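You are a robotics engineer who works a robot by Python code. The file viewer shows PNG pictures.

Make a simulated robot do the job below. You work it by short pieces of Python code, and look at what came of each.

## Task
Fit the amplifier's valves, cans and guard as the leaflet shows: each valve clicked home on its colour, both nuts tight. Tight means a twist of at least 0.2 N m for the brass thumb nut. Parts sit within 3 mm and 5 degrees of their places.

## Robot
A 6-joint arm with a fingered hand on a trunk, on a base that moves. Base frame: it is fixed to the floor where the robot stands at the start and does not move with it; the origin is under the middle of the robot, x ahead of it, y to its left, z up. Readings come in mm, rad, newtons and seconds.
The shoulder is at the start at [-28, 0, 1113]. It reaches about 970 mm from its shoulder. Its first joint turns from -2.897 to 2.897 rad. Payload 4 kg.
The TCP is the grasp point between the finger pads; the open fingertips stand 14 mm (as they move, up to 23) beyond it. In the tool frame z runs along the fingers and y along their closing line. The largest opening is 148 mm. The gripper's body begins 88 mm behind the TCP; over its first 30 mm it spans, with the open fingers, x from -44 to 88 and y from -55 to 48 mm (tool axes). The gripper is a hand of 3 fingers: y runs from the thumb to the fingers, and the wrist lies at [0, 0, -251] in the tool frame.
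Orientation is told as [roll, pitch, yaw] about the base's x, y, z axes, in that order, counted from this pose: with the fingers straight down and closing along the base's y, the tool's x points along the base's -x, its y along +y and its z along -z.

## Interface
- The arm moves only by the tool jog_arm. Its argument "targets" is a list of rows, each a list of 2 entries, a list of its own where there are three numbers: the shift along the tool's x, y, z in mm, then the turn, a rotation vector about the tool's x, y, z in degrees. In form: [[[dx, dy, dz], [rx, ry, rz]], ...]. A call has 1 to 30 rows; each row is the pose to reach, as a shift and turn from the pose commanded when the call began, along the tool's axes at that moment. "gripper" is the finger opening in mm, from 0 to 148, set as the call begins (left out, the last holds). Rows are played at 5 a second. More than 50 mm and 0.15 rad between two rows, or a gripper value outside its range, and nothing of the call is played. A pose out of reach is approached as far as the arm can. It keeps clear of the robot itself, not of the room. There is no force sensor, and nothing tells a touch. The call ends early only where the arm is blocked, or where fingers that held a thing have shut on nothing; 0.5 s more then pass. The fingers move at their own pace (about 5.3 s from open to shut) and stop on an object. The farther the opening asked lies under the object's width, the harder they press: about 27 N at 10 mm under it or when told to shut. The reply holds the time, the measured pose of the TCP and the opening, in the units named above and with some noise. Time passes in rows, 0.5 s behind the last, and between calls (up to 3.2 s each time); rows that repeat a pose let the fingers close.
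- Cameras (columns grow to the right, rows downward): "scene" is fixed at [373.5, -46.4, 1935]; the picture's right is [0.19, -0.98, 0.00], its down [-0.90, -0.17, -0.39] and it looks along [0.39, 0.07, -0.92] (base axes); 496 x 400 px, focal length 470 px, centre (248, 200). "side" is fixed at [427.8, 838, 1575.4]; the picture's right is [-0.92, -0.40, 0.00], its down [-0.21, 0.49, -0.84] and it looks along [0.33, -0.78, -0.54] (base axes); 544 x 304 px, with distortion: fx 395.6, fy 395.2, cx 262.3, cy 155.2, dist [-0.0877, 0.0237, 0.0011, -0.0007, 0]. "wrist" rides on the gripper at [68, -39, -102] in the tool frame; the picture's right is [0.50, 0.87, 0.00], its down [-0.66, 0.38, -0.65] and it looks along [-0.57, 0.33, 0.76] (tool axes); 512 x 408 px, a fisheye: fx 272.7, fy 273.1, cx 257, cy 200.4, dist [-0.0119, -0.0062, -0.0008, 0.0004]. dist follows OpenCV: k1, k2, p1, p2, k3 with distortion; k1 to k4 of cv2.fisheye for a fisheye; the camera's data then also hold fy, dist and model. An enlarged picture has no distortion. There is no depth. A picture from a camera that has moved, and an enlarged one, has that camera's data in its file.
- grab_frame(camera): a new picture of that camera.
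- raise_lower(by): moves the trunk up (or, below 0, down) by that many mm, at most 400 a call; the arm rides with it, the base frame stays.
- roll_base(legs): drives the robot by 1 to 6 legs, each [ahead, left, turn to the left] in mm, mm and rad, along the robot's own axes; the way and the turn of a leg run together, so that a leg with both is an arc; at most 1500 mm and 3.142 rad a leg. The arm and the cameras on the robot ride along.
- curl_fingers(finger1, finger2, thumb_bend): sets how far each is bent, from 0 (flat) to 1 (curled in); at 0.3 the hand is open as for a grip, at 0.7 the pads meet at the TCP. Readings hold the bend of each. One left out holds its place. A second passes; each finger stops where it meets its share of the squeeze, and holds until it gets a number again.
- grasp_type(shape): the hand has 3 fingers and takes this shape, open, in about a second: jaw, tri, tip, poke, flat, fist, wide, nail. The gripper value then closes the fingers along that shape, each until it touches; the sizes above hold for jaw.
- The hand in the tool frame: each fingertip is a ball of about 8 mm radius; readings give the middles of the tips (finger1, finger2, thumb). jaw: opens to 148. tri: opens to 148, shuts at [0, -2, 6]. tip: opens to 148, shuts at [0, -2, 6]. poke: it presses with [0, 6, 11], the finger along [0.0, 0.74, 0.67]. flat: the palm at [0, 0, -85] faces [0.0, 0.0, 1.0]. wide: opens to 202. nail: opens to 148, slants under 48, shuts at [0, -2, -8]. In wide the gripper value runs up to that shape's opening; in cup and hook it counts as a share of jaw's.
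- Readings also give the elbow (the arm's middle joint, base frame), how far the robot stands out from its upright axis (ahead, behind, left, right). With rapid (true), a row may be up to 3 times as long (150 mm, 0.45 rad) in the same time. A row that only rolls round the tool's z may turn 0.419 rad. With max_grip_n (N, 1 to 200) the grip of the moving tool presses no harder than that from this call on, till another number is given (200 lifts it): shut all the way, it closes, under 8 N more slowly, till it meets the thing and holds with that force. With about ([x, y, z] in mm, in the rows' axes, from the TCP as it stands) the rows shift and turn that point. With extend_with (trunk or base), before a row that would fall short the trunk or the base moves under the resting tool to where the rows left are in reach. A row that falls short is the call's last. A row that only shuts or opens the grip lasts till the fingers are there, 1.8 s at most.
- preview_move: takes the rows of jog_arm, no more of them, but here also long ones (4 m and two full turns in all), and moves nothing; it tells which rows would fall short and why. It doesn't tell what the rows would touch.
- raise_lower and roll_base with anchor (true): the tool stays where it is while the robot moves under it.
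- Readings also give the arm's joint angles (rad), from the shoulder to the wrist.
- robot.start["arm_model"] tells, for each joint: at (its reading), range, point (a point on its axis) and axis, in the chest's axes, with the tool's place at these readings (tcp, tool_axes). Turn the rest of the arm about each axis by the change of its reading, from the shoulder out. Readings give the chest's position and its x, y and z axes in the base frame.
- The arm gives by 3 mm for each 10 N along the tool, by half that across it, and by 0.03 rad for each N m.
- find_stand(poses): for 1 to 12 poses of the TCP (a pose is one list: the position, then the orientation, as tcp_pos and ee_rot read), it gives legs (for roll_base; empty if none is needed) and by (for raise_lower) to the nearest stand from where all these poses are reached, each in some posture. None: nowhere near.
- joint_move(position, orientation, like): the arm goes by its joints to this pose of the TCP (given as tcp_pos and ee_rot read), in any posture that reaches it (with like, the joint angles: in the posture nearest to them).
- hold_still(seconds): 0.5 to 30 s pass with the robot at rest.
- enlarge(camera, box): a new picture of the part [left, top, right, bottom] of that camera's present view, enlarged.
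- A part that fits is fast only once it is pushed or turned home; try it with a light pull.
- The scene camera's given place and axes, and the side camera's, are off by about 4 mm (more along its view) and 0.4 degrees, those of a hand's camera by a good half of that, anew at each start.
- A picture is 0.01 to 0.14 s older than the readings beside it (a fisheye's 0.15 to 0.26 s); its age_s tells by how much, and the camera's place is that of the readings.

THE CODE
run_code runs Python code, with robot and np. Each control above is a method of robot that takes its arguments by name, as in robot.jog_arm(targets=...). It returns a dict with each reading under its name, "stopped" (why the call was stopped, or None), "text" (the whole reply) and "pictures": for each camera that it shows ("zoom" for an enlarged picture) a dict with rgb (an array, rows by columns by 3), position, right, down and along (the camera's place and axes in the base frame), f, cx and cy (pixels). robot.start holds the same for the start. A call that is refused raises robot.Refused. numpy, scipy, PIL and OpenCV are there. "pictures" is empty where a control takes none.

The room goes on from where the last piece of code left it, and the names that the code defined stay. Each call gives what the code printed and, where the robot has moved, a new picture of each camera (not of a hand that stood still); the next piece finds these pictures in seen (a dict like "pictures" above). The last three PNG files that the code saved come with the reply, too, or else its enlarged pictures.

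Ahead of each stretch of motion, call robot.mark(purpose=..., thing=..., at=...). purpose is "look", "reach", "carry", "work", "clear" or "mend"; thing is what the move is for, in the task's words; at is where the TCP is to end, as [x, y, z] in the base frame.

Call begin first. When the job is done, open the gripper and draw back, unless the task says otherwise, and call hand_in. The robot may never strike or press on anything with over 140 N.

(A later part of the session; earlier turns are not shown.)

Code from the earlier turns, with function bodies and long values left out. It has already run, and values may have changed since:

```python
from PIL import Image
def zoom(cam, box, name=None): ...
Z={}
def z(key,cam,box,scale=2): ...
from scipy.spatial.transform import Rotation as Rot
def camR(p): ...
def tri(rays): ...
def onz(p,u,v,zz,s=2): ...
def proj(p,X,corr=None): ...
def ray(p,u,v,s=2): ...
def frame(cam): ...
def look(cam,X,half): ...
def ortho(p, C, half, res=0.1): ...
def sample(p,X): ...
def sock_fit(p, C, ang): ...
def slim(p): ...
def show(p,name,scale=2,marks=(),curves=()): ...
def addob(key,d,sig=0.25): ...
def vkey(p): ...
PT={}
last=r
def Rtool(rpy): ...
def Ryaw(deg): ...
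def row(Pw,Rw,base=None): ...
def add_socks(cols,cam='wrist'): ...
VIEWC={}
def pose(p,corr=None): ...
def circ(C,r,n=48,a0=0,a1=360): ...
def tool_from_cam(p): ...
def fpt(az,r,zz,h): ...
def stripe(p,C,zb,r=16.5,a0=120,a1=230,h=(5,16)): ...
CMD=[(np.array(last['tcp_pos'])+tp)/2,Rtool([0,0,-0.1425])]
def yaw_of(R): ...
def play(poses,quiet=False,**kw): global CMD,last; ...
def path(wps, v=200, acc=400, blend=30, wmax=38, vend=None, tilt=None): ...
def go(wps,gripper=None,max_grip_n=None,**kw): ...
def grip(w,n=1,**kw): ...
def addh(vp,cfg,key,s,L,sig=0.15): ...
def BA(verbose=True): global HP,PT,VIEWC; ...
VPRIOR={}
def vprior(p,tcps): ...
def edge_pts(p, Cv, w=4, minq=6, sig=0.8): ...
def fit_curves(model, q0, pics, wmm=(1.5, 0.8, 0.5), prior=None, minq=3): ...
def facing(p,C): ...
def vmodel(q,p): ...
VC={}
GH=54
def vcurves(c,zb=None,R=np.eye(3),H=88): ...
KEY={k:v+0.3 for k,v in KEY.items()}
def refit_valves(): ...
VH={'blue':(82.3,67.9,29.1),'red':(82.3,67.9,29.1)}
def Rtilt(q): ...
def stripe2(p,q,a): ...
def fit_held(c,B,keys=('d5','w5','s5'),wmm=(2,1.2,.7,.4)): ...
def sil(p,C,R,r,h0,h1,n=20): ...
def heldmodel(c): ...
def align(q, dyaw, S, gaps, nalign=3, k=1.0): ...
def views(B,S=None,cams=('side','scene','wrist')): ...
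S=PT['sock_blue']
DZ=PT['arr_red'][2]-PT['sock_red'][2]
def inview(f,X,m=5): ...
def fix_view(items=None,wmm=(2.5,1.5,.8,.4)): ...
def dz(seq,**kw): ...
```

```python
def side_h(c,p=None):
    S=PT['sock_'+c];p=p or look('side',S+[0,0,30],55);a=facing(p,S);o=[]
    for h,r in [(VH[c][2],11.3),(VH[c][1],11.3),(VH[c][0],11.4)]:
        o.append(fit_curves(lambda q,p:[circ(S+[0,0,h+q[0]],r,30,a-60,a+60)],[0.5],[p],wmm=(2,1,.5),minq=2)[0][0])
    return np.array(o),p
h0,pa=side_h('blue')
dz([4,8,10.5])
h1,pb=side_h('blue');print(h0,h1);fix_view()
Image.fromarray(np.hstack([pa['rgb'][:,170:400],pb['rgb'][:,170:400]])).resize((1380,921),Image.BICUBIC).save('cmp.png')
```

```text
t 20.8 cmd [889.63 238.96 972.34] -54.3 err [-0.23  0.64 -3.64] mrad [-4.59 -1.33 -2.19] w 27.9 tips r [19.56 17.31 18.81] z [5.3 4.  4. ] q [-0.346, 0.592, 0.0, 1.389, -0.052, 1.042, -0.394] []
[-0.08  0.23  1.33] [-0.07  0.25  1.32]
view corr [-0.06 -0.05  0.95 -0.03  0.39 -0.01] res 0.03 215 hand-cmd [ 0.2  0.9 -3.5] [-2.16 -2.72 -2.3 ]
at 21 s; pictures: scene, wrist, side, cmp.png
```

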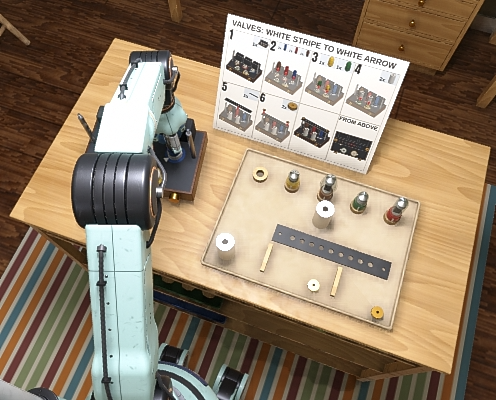

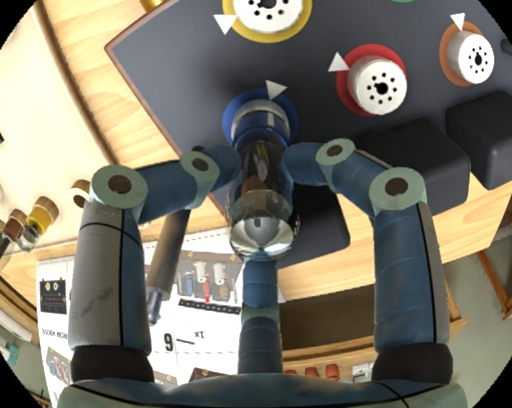

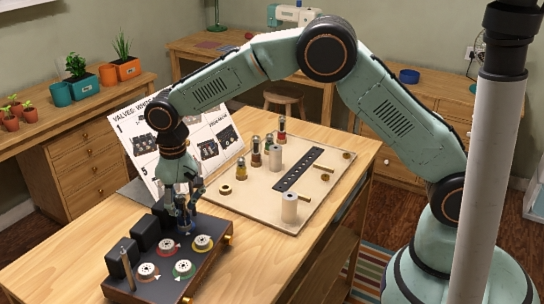

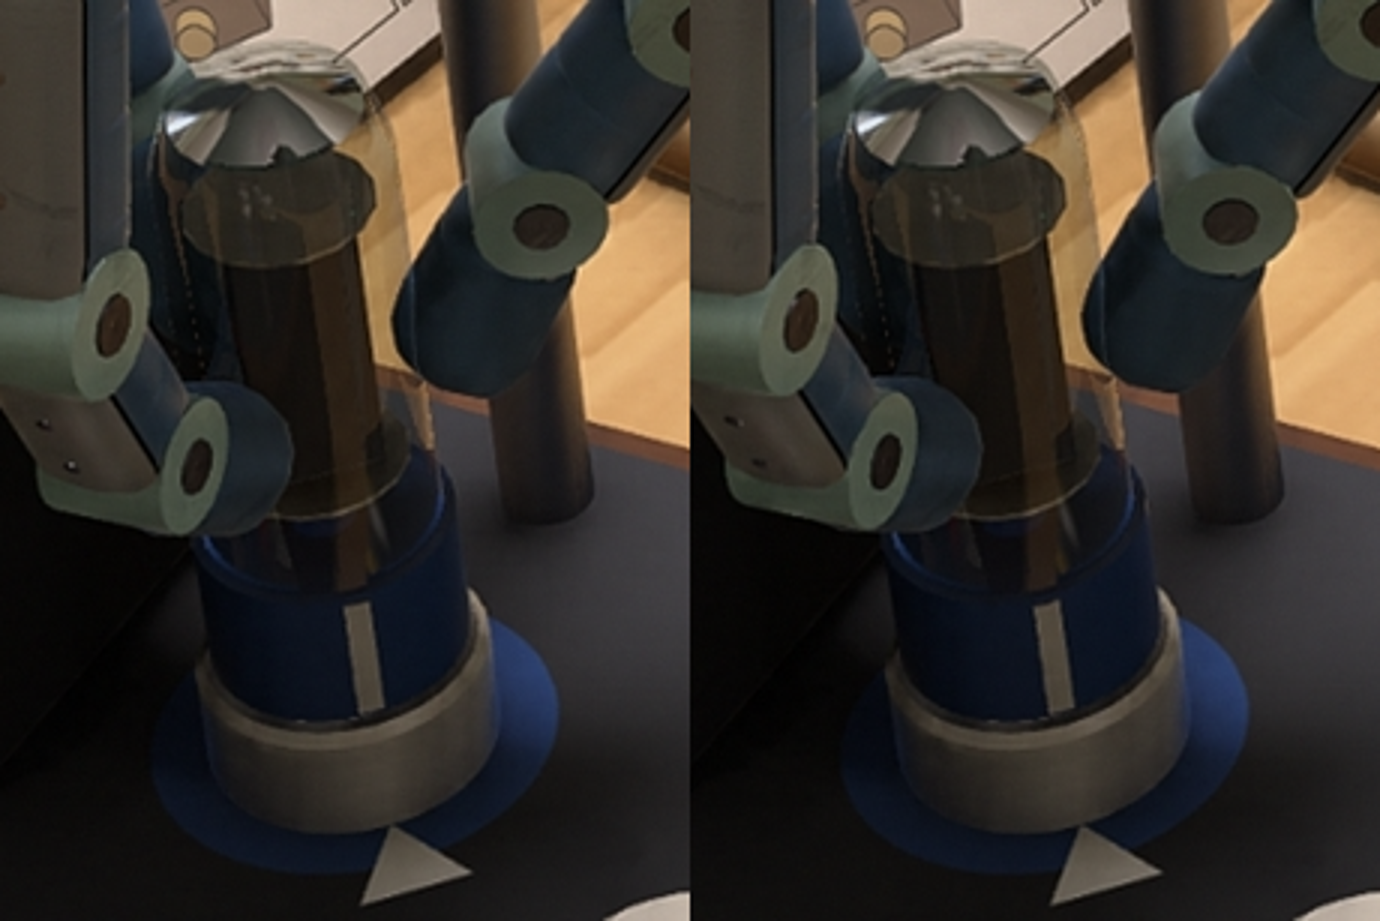

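```python
def mark(purpose,thing,at): robot.mark(purpose=purpose,thing=thing,at=[float(x) for x in at])
mark('clear','blue valve',[S[0],S[1],1060])
dz([-2,-3.3],gripper=50.)
OFF=np.array([0.6,0.5,0.]);V=VC['red']-OFF
mark('reach','red valve',V+[0,0,GH])
p0=CMD[0].copy()
go([([p0[0],p0[1],1095],-54.3),([V[0],V[1],1030],-27),(V+[0,0,GH],-27)],blend=[40,45],v=210,acc=350,vend=200,tilt=[0,0,0])
def holders(cols): return [(VC[c]+[0,0,h],19,70) for c in cols for h in (0,-15.8)]
tp,Rt=fix_view(holders(['red','green','brown']));print('hand-valve',tp-VC['red'])
show(look('wrist',VC['red']+[0,0,40],55),'w5',scale=2,curves=vcurves(VC['red']));
```

```text
t 21.7 cmd [889.63 238.96 969.04] -54.3 err [-0.33  0.54  0.46] mrad [-2.5  -5.98 -5.24] w 47.7 tips r [31.85 27.58 31.11] z [5.6 4.1 6.1] q [-0.346, 0.592, 0.0, 1.389, -0.054, 1.04, -0.393] []
t 26.4 cmd [ 840.72 -312.85  928.93] -27.0 err [ 1.18  1.45 -0.83] mrad [-2.24  0.02 -4.76] w 51.2 tips r [32.54 34.08 33.8 ] z [5.  6.2 6.2] q [0.56, 0.963, 0.0, 0.812, 0.077, 1.246, -1.817] []
view corr [-0.44 -0.07 -1.98 -4.09 -0.07  1.88] res 0.04 256 hand-cmd [-0.    0.33  2.11] [-2.03 -1.79 -6.12]
hand-valve [-0.6  -0.17 56.11]
at 26 s; pictures: scene, wrist, side, w5.png
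```

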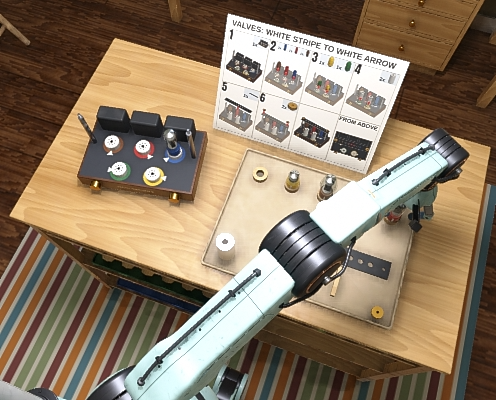

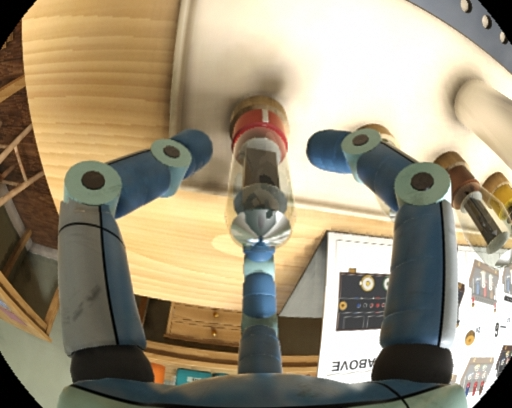

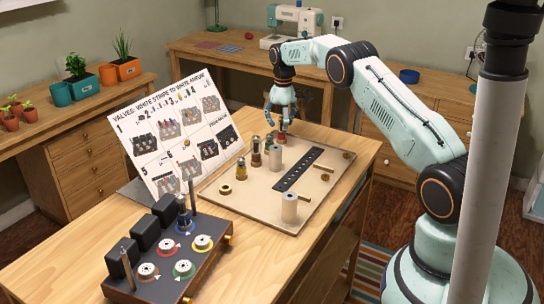

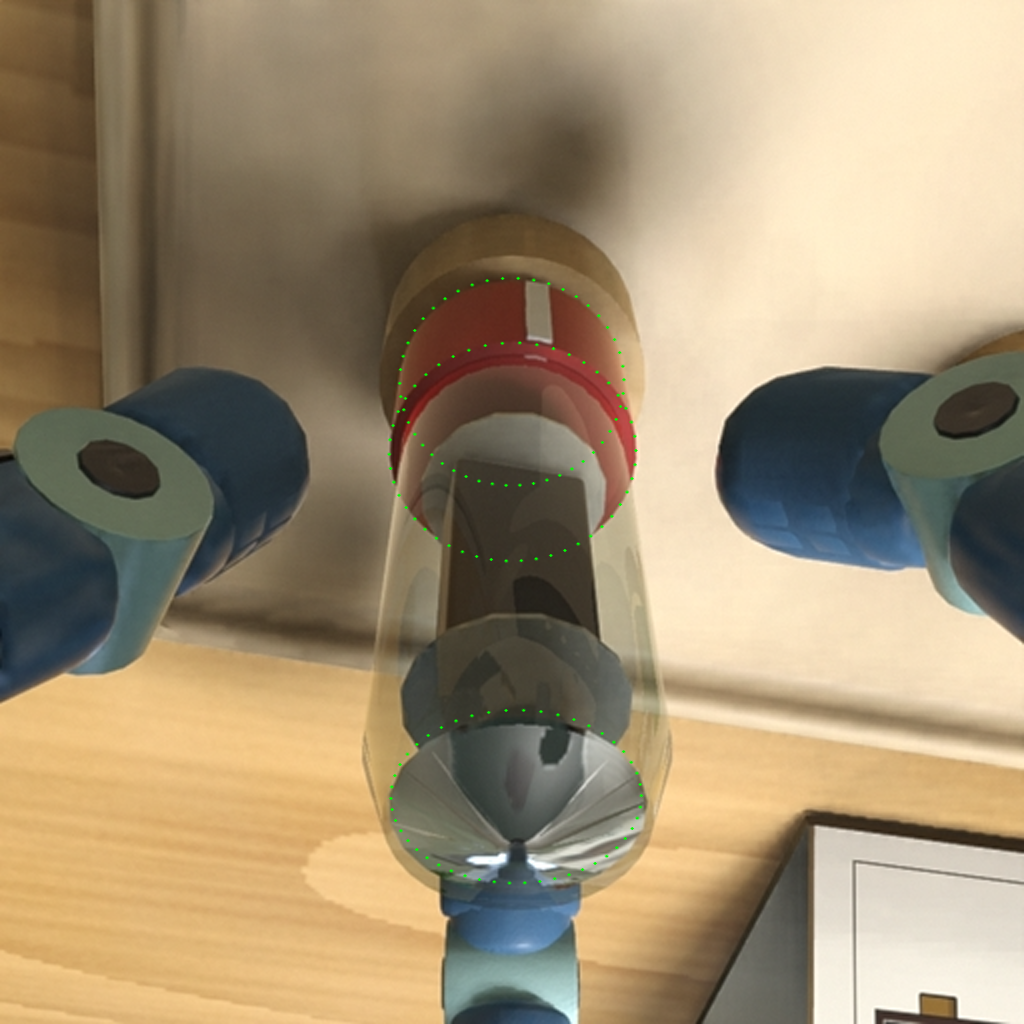

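```python
grip(19)
c='red';S=PT['sock_'+c];ps=-27+KEY[c]-171.5+3;OFF=np.array([0.4,1.0,0.]);T=S-OFF
mark('carry','red valve',S+[0,0,GH-3])
p0=CMD[0].copy()
go([(p0+[0,0,110],-27),([870,100,1120],8),([T[0],T[1],1120],ps),(T+[0,0,GH+20],ps)],blend=[70,80,55],v=200,acc=300)
B=S+[0,0,23];fix_view();views(B);q=fit_held(c,B,wmm=(3,2,1.2,.7,.4))
```

```text
t 27.7 cmd [ 840.72 -312.85  928.93] -27.0 err [ 1.18  1.45 -0.43] mrad [-2.24  0.02 -4.76] w 28.2 tips r [18.56 19.74 19.01] z [4.  4.7 4.3] q [0.56, 0.962, 0.0, 0.812, 0.077, 1.246, -1.817] []
t 33.2 cmd [886.78 319.54 992.05] 31.0 err [0.12 0.06 0.85] mrad [-1.37  0.34 -3.05] w 28.2 tips r [19.81 18.02 18.2 ] z [3.3 3.3 4.3] q [-0.483, 0.611, 0.0, 1.295, -0.075, 1.11, -1.74] []
view corr [-0.32 -0.4  -0.22  0.04  0.21 -0.13] res 0.04 215 hand-cmd [-0.16 -0.39  1.09] [-0.09  0.83 -2.54]
base-socket [-0.99 -0.5  21.75] tilt mrad [1.01 5.13] tip [-1.07 -0.49  7.75] res 0.11 343 stripe [array([221.1,  33.5]), array([227.9,  11.2]), array([228.1,  10.8])] key 226.5
at 33 s; pictures: scene, wrist, side, d5.png, w5.png, s5.png
```

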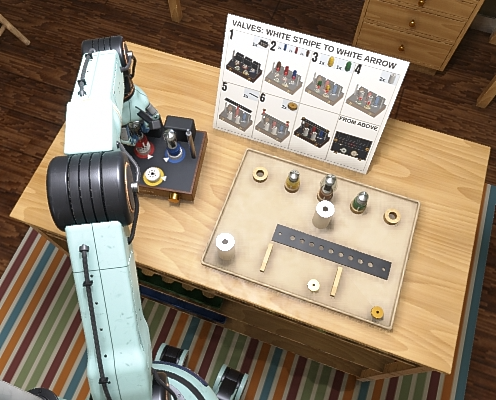

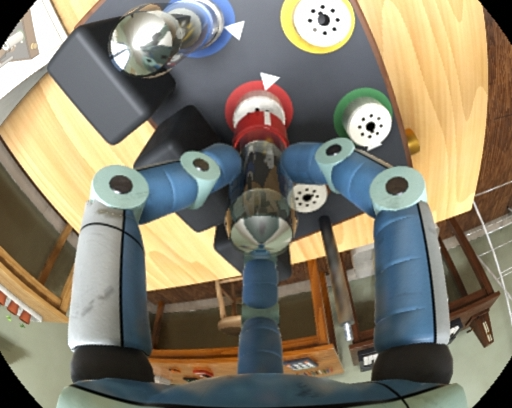

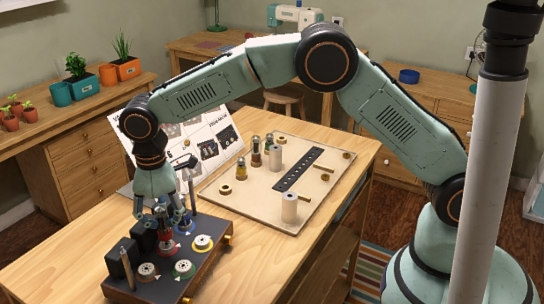

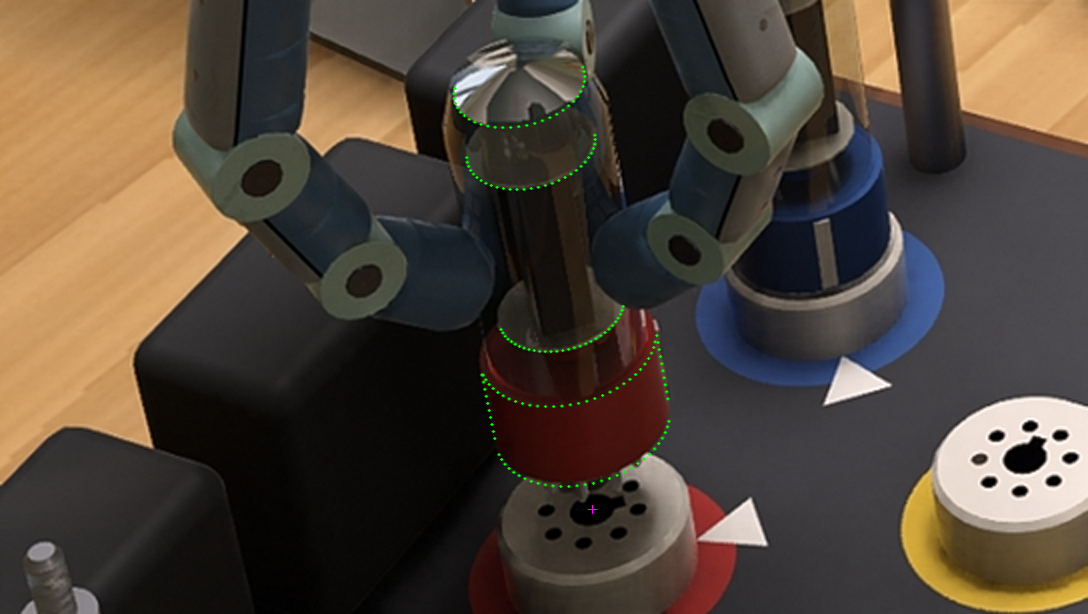

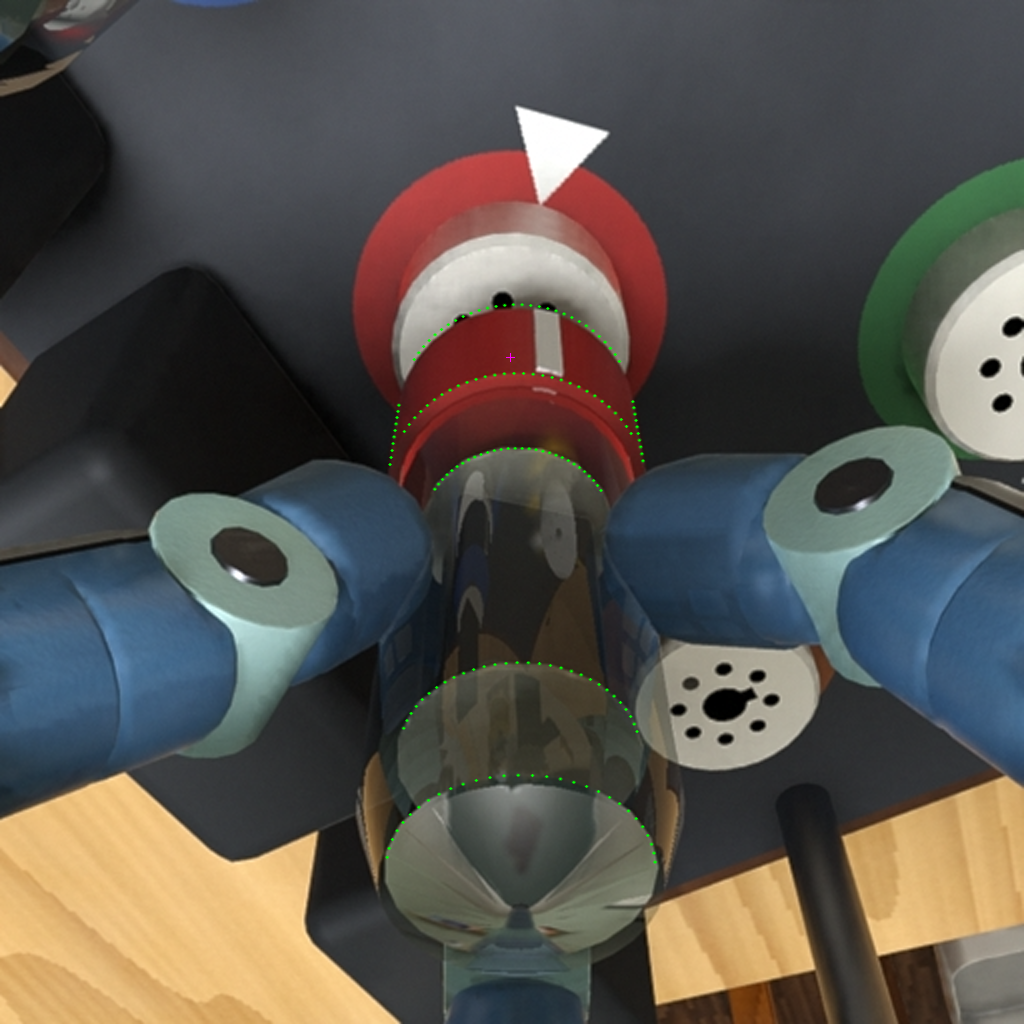

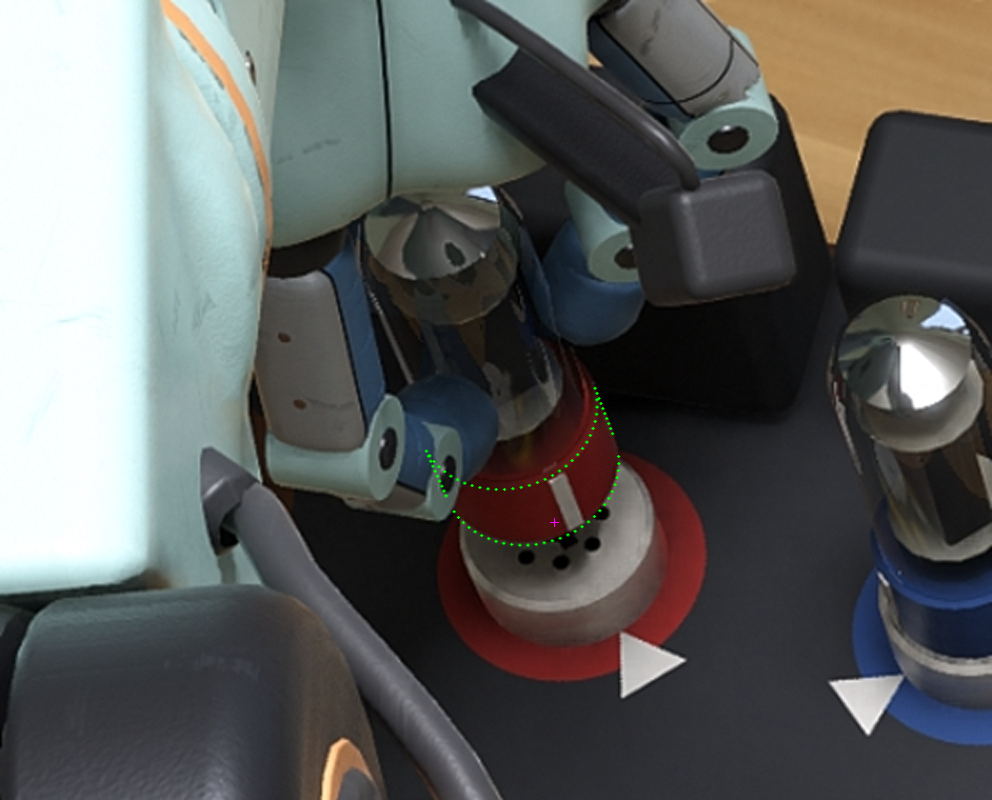

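```python
def insert(c,q,dyaw):
    S=PT['sock_'+c];g0=q[2]-S[2]
    play(align(q,dyaw,S,[g0-(g0-16)/3,g0-(g0-16)*2/3,16,14,11.5,9,6.5,5]))
    fix_view();views(S+[0,0,5]);q=fit_held(c,S+[0,0,4.5],wmm=(2.5,1.2,.7,.4))
    e=last['tcp_pos'][2]-CMD[0][2];g=q[2]-S[2]
    if e>2.5 or g>7 or np.hypot(*(q[:2]-S[:2]))>1.2: print('not entered freely');return None
    mark('work',c+' valve',CMD[0]-[0,0,g])
    dz(-np.linspace(0,g+8,7)[1:]);h0,pa=side_h(c);zp=last['tcp_pos'][2]
    up=max(7,min(11,zp-CMD[0][2]+3))
    dz([up*.4,up*.8,up]);h1,pb=side_h(c);print('pressed',h0,'pulled',h1)
    Image.fromarray(np.hstack([pa['rgb'][:,170:400],pb['rgb'][:,170:400]])).resize((1380,921),Image.BICUBIC).save('cmp.png')
    return q
insert(c,q,-1.5)
```

```text
t 35.1 cmd [887.5  320.09 975.3 ] 29.5 err [ 0.2   0.81 -0.7 ] mrad [1.75 2.   2.13] w 28.2 tips r [19.81 19.85 18.81] z [3.3 4.1 3.6] q [-0.483, 0.63, 0.0, 1.316, -0.077, 1.066, -1.714] []
view corr [-0.28  0.11 -1.32 -0.05  0.05  1.29] res 0.05 223 hand-cmd [0.07 0.16 0.79] [-0.02  2.05  1.65]
base-socket [0.2  0.55 4.81] tilt mrad [0.12 0.76] tip [ 0.19  0.55 -9.19] res 0.13 352 stripe [array([208.6,  17.2]), array([226.2,  11. ]), array([226.,  11.])] key 226.5
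t 36.5 cmd [887.5  320.09 962.49] 29.5 err [0.   1.01 8.01] mrad [ 1.99 -2.46  3.12] w 28.3 tips r [19.81 18.32 18.41] z [3.3 4.4 3.7] q [-0.482, 0.637, 0.0, 1.319, -0.079, 1.052, -1.714] []
t 37.4 cmd [887.5  320.09 973.49] 29.5 err [ 0.3  -0.49 -0.79] mrad [1.75 2.   1.13] w 28.5 tips r [19.81 18.32 18.41] z [3.3 4.4 3.7] q [-0.482, 0.634, 0.0, 1.319, -0.077, 1.059, -1.714] []
pressed [-0.02  0.26  1.28] pulled [0.   0.24 1.27]
at 37 s; pictures: scene, wrist, side, w5.png, s5.png, cmp.png
```

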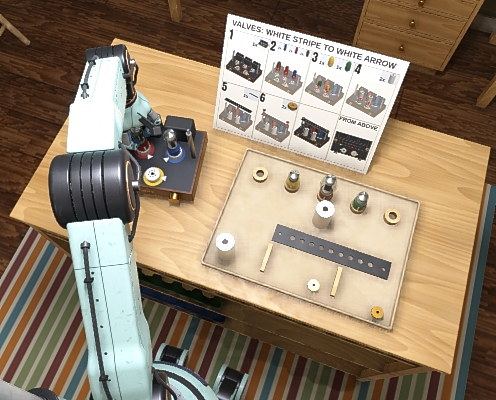

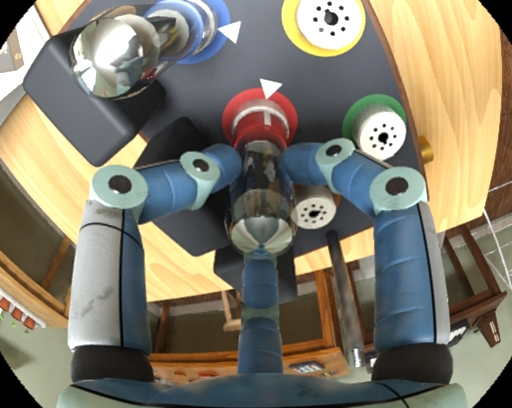

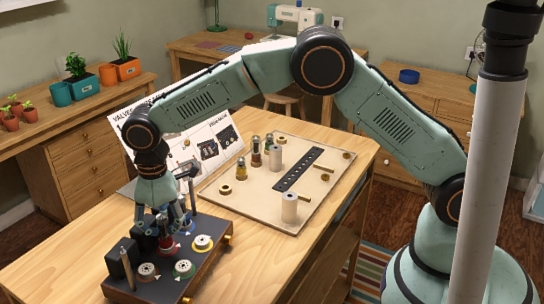

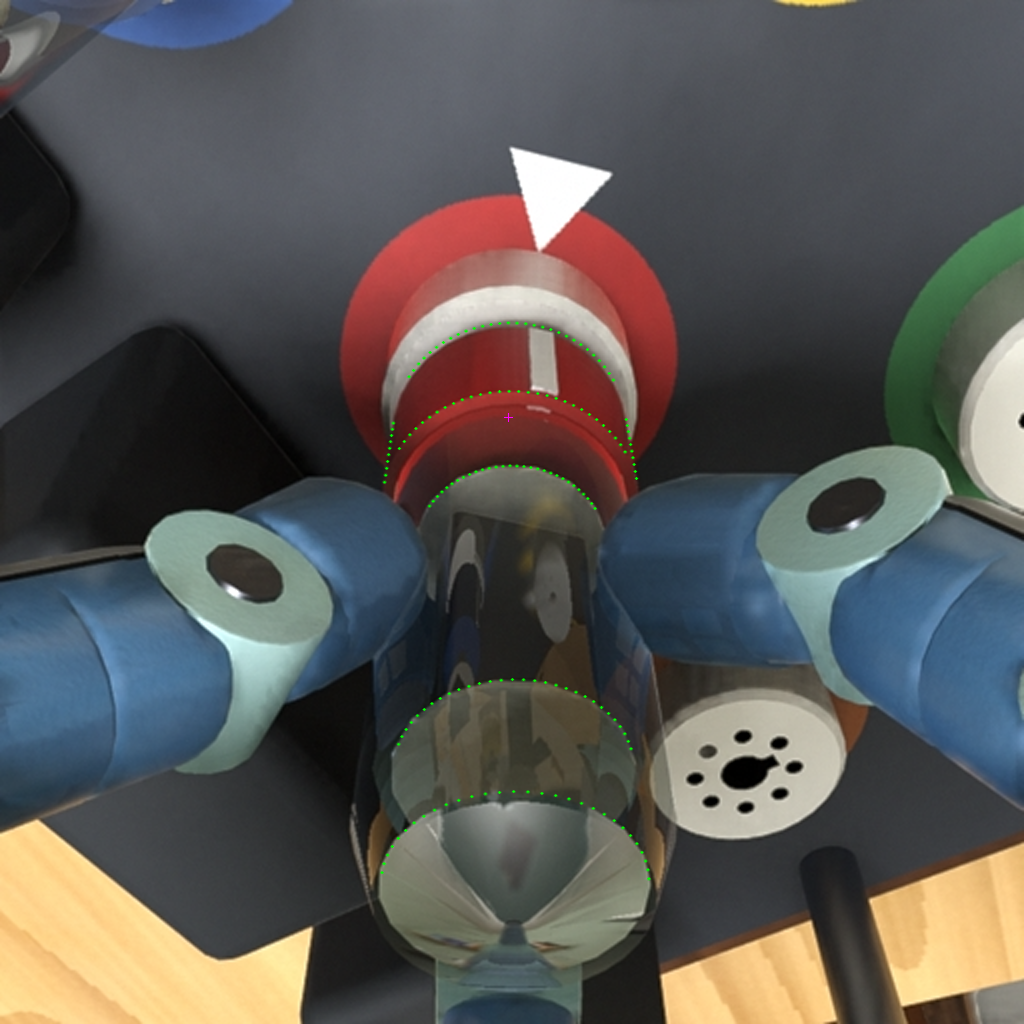

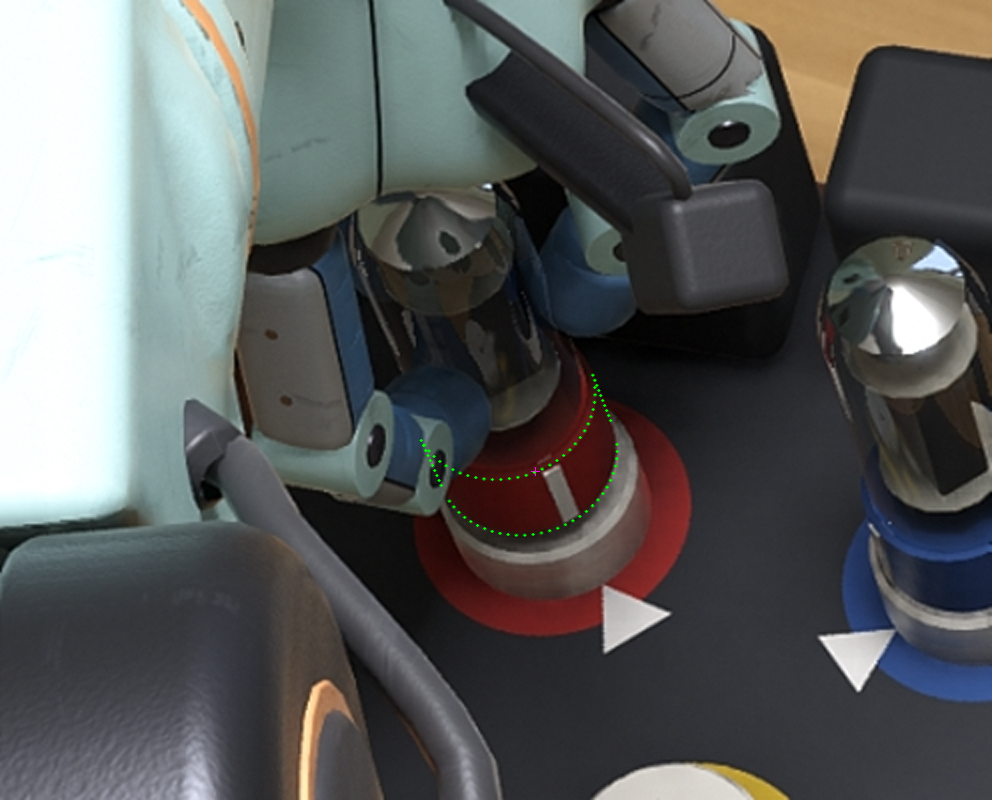

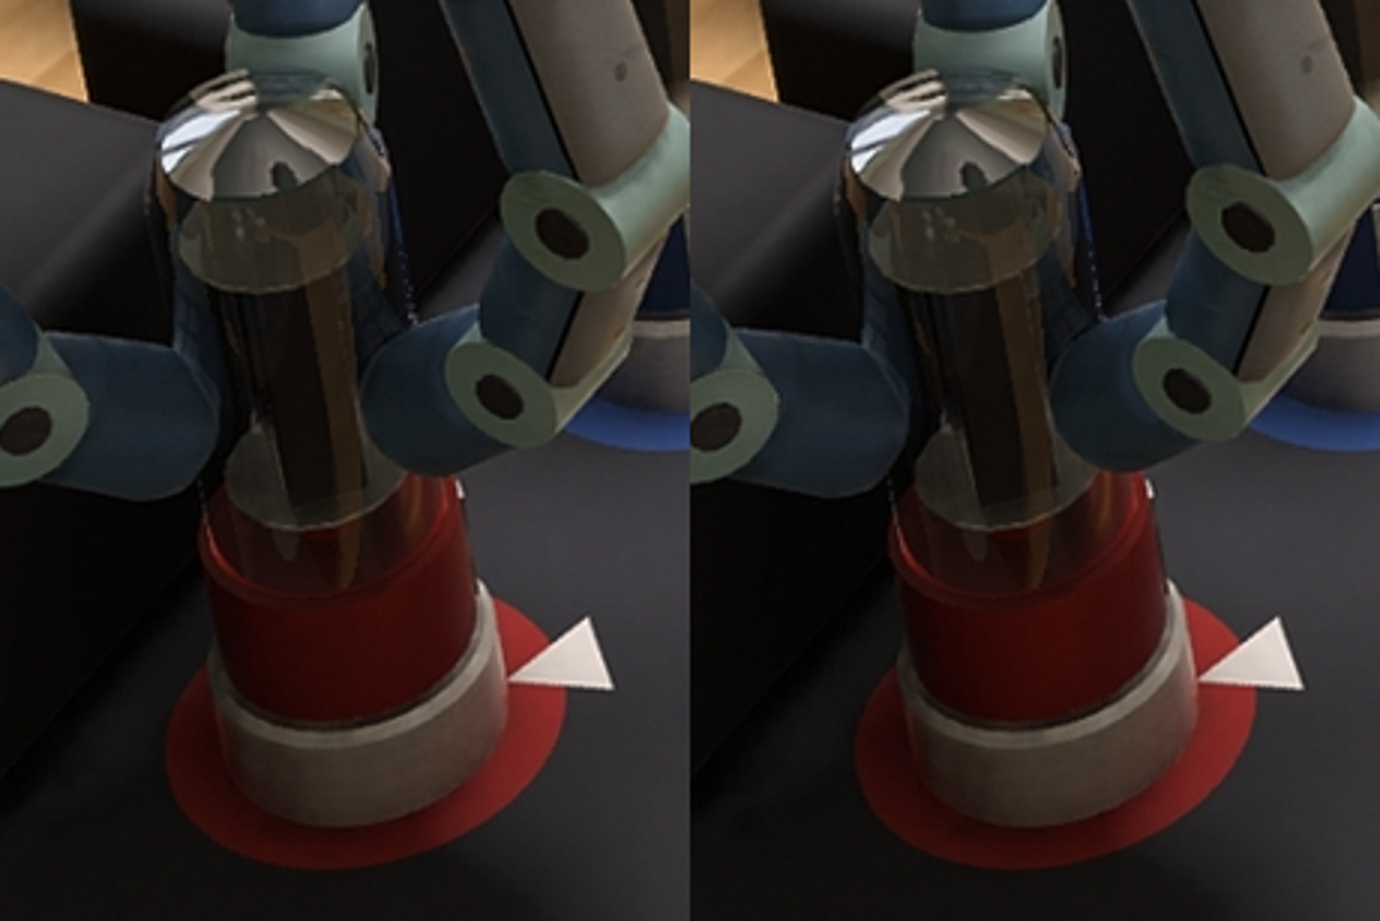

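```python
fix_view()
p=look('side',VC['brown']+[0,0,45],58);C=VC['brown']
for h in range(26,86,4):
    r0=np.interp(h,[20,52,84],[15,22,15])
    print(h,fit_curves(lambda q,p:sil(p,C,np.eye(3),q[0],h-1.5,h+1.5,6),[r0],[p],wmm=(2,1,.5),minq=1)[0],end='; ')
show(p,'d5',scale=3,curves=[circ(C+[0,0,52],22),circ(C+[0,0,20],16),circ(C+[0,0,82],15)]);
```

```text
view corr [ 0.53 -0.92  0.81  0.35  0.13  0.73] res 0.05 223 hand-cmd [-0.2  -0.23 -2.39] [2.78 1.67 1.33]
26 [15.92]; 30 [16.46]; 34 [16.82]; 38 [18.04]; 42 [18.81]; 46 [19.27]; 50 [20.74]; 54 [20.88]; 58 [20.32]; 62 [19.54]; 66 [18.21]; 70 [17.78]; 74 [16.89]; 78 [16.24]; 82 [15.29];
at 37 s; pictures: d5.png
```

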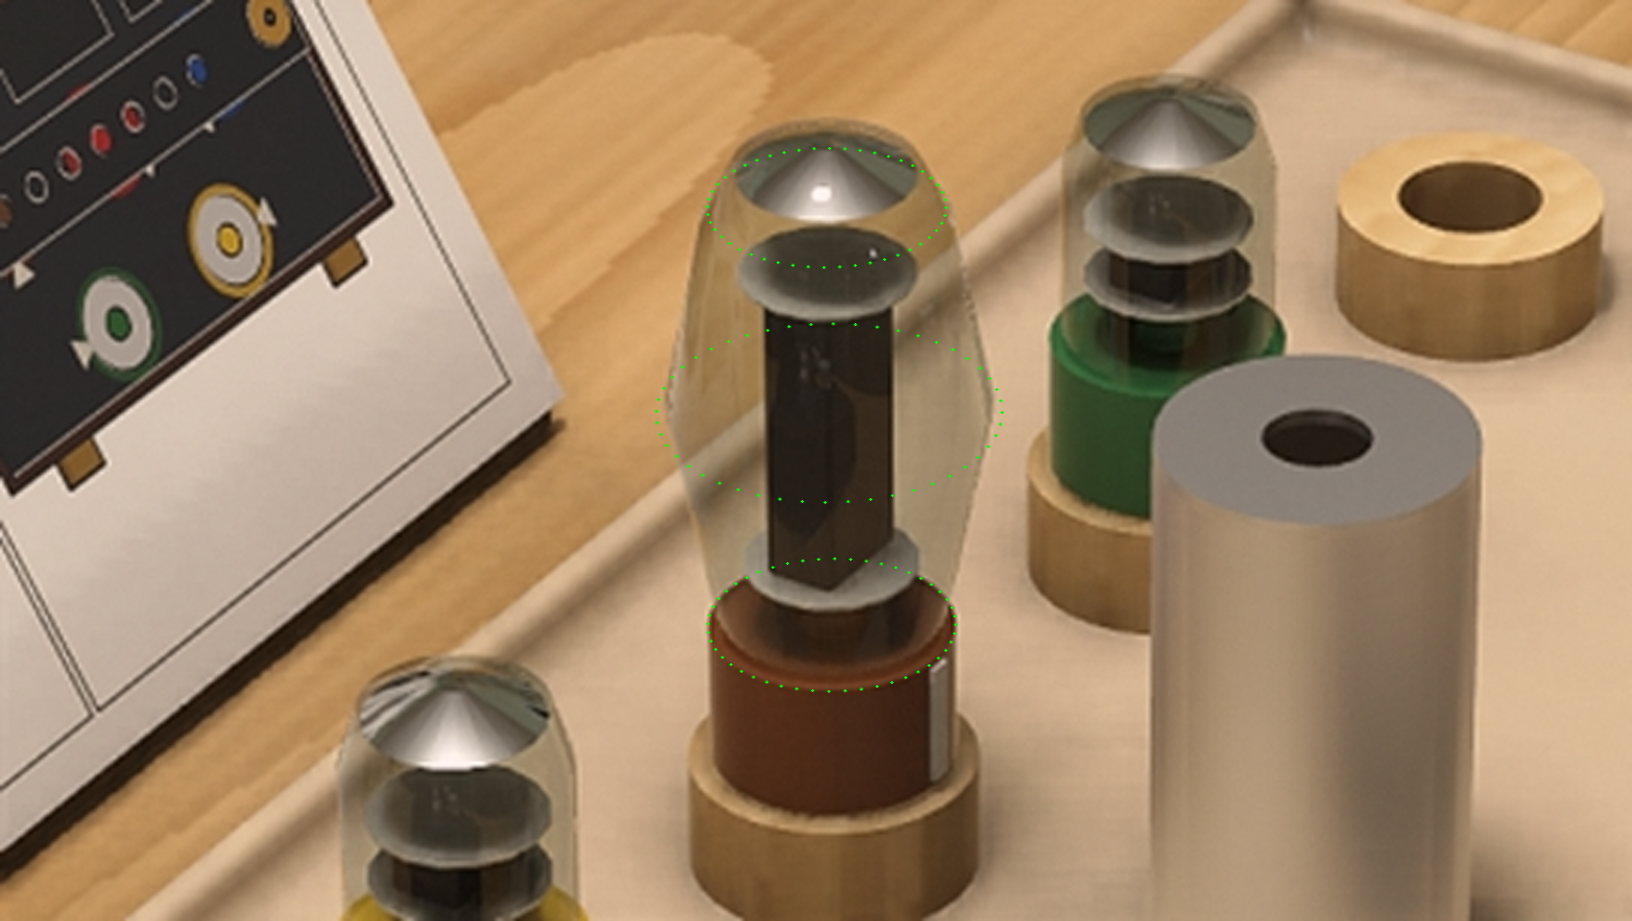

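```python
mark('clear','red valve',[S[0],S[1],1060])
dz([-1.5,-2.8],gripper=56.)
OFF=np.array([0.5,0.6,0.]);V=VC['brown']-OFF;GHb=65
mark('reach','brown valve',V+[0,0,GHb])
p0=CMD[0].copy()
go([([p0[0],p0[1],1085],29.5),([V[0],V[1],1045],-22),(V+[0,0,GHb],-22)],blend=[45,50],v=210,acc=350,vend=150,tilt=[0,0,0])
tp,Rt=fix_view(holders(['yellow','green','brown','blue']));print('hand-valve',tp-VC['brown'])
show(look('wrist',VC['brown']+[0,0,40],55),'w5',scale=2,curves=vcurves(VC['brown']));
```

```text
t 38.3 cmd [887.5  320.09 970.69] 29.5 err [ 0.7  -0.39  1.91] mrad [2.25 1.13 1.13] w 50.7 tips r [32.81 31.76 31.4 ] z [4.6 6.  5.2] q [-0.482, 0.634, 0.0, 1.319, -0.077, 1.058, -1.714] []
t 42.8 cmd [ 865.85 -144.85  939.6 ] -22.0 err [-0.65  0.55  0.  ] mrad [ 4.08 -0.57  0.97] w 56.2 tips r [35.76 35.76 36.4 ] z [6.  6.  5.7] q [0.323, 0.693, 0.0, 1.288, 0.058, 1.026, -1.681] []
view corr [ 0.22  0.35 -1.4  -3.85  0.26  0.61] res 0.03 270 hand-cmd [-1.01  1.19  2.05] [ 4.37 -4.75  1.25]
hand-valve [-1.51  0.59 67.05]
at 43 s; pictures: scene, wrist, side, w5.png
```

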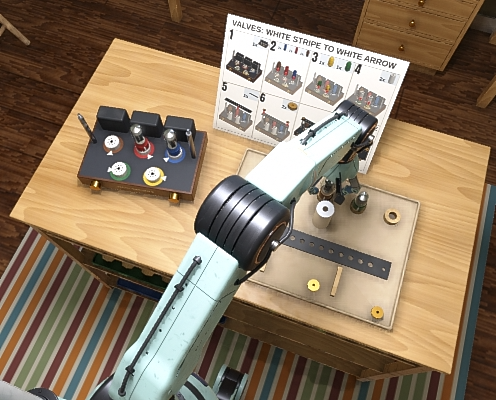

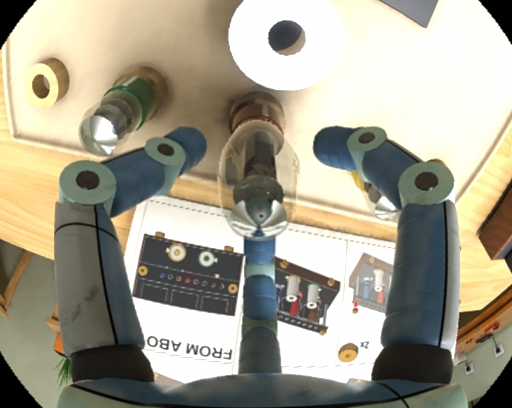

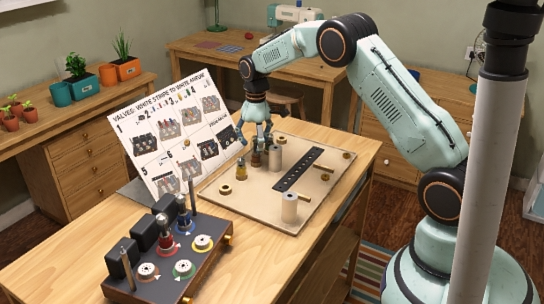

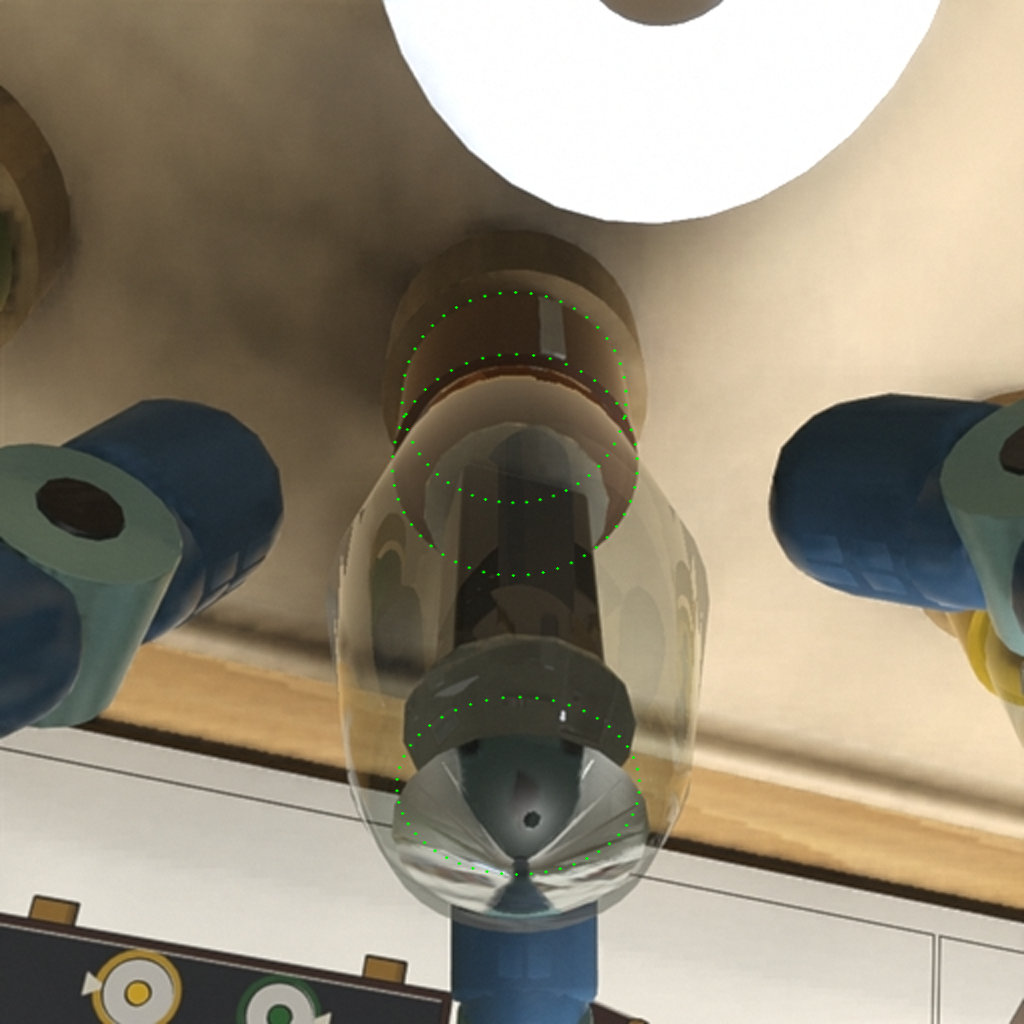

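```python
grip(29)
assert last['width']>34
c='brown';S=PT['sock_'+c];ps=-22+KEY[c]-171.5+2;OFF=np.array([0.,0.2,0.5]);T=S-OFF
mark('carry','brown valve',S+[0,0,GHb-2])
p0=CMD[0].copy()
go([(p0+[0,0,120],-22),([876,90,1130],-17),([T[0],T[1],1130],ps),(T+[0,0,GHb+22],ps)],blend=[80,80,55],v=200,acc=300)
B=S+[0,0,23];fix_view();views(B);q=fit_held(c,B,wmm=(3,2,1.2,.7,.4))
```

```text
t 43.7 cmd [ 865.85 -144.85  939.6 ] -22.0 err [-0.65  0.55  0.2 ] mrad [ 4.08 -0.57  0.97] w 36.2 tips r [24.29 25.49 24.9 ] z [4.7 5.3 5.1] q [0.323, 0.693, 0.0, 1.288, 0.058, 1.026, -1.681] []
t 48.8 cmd [ 884.95  400.33 1004.55] -10.0 err [ 1.55 -0.03  0.55] mrad [-1.63  2.31  3.53] w 37.3 tips r [24.29 23.55 24.9 ] z [4.7 5.3 5.1] q [-0.609, 0.7, 0.0, 1.108, -0.089, 1.218, -0.906] []
view corr [ 0.41  0.73  1.27 -0.05 -4.29  5.62] res 0.04 207 hand-cmd [2.11 0.01 0.61] [-1.61  2.34 -5.88]
base-socket [ 2.67 -0.62 22.66] tilt mrad [-2.41 -1.42] tip [ 2.69 -0.65  8.66] res 0.11 335 stripe [array([183.5,  11. ]), array([183.2,  11.5]), array([183.2,  12. ])] key 181.5
at 49 s; pictures: scene, wrist, side, d5.png, w5.png, s5.png
```

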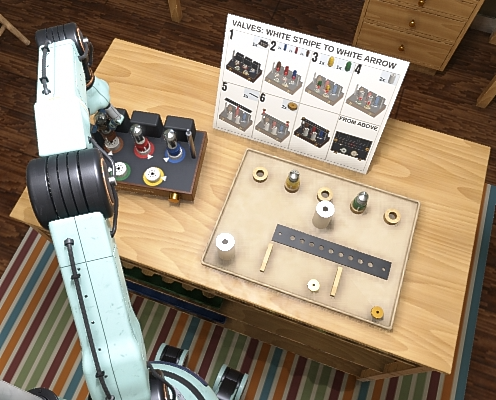

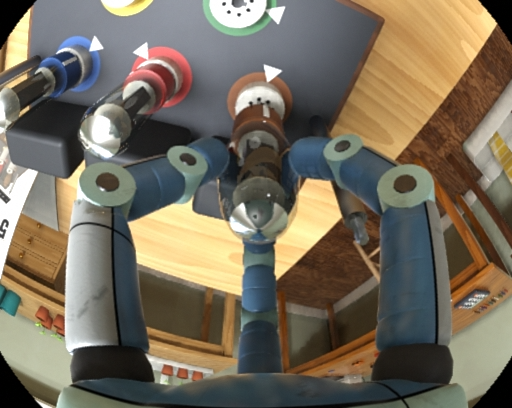

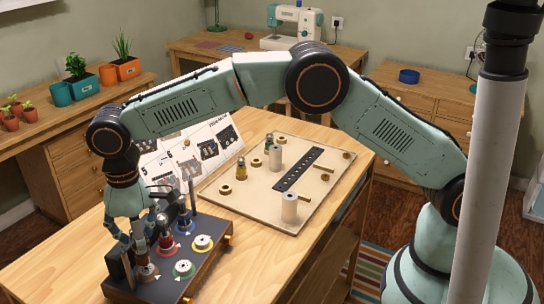

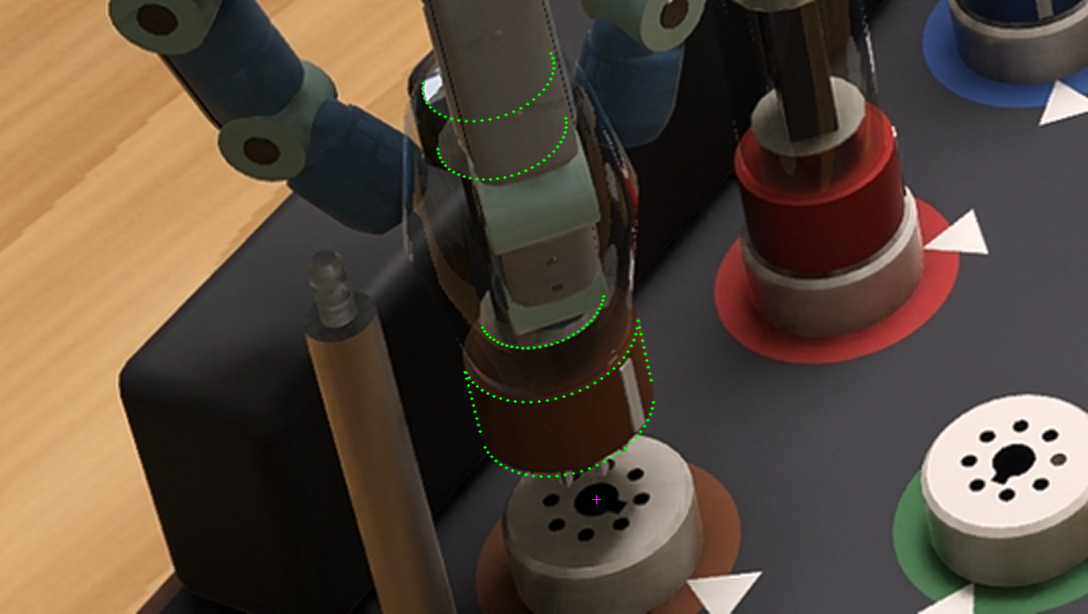

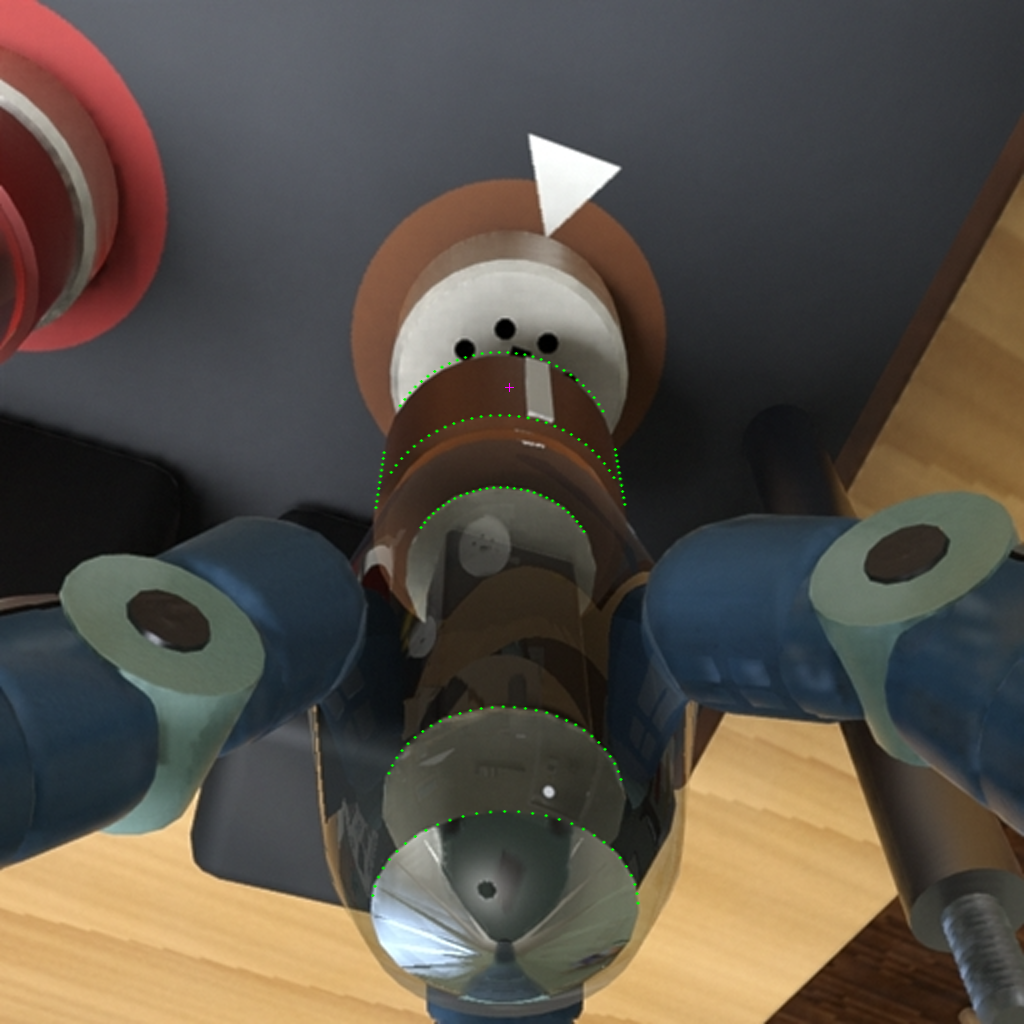

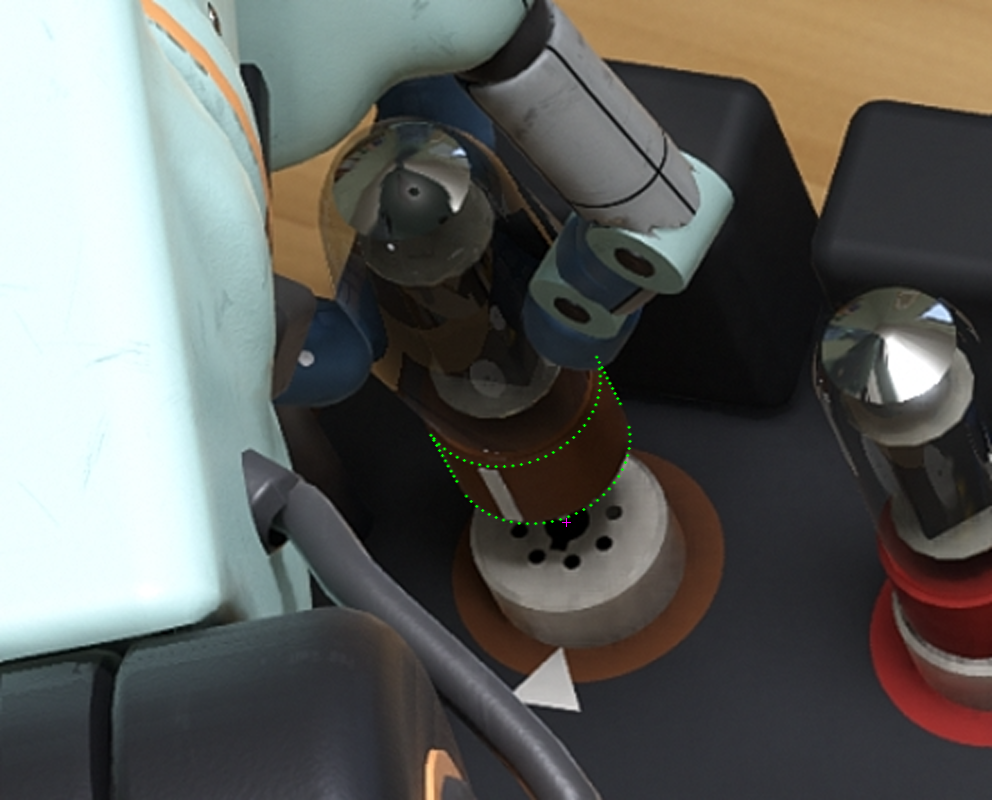

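```python
play(align(q,-1.8,S,[20.5,18.5,17]))
fix_view();views(S+[0,0,17]);q=fit_held(c,S+[0,0,17],wmm=(2.5,1.2,.7,.4))
```

```text
t 49.7 cmd [882.38 400.88 998.89] -11.8 err [1.02 1.02 0.01] mrad [4.85 4.29 2.93] w 36.8 tips r [24.29 23.55 24.9 ] z [4.7 5.3 5.1] q [-0.609, 0.695, 0.0, 1.134, -0.08, 1.196, -0.876] []
view corr [-1.1   0.55 -0.53  2.3  -0.1  -8.03] res 0.04 251 hand-cmd [ 1.09 -0.57  1.27] [-2.14  1.53  8.7 ]
base-socket [-0.78 -0.28 17.18] tilt mrad [ 4.86 -0.4 ] tip [-0.77 -0.21  3.18] res 0.11 284 stripe [array([182.2,  11. ]), array([182.2,  11.5]), array([180.1,  12.2])] key 181.5
at 50 s; pictures: scene, wrist, side, d5.png, w5.png, s5.png
```

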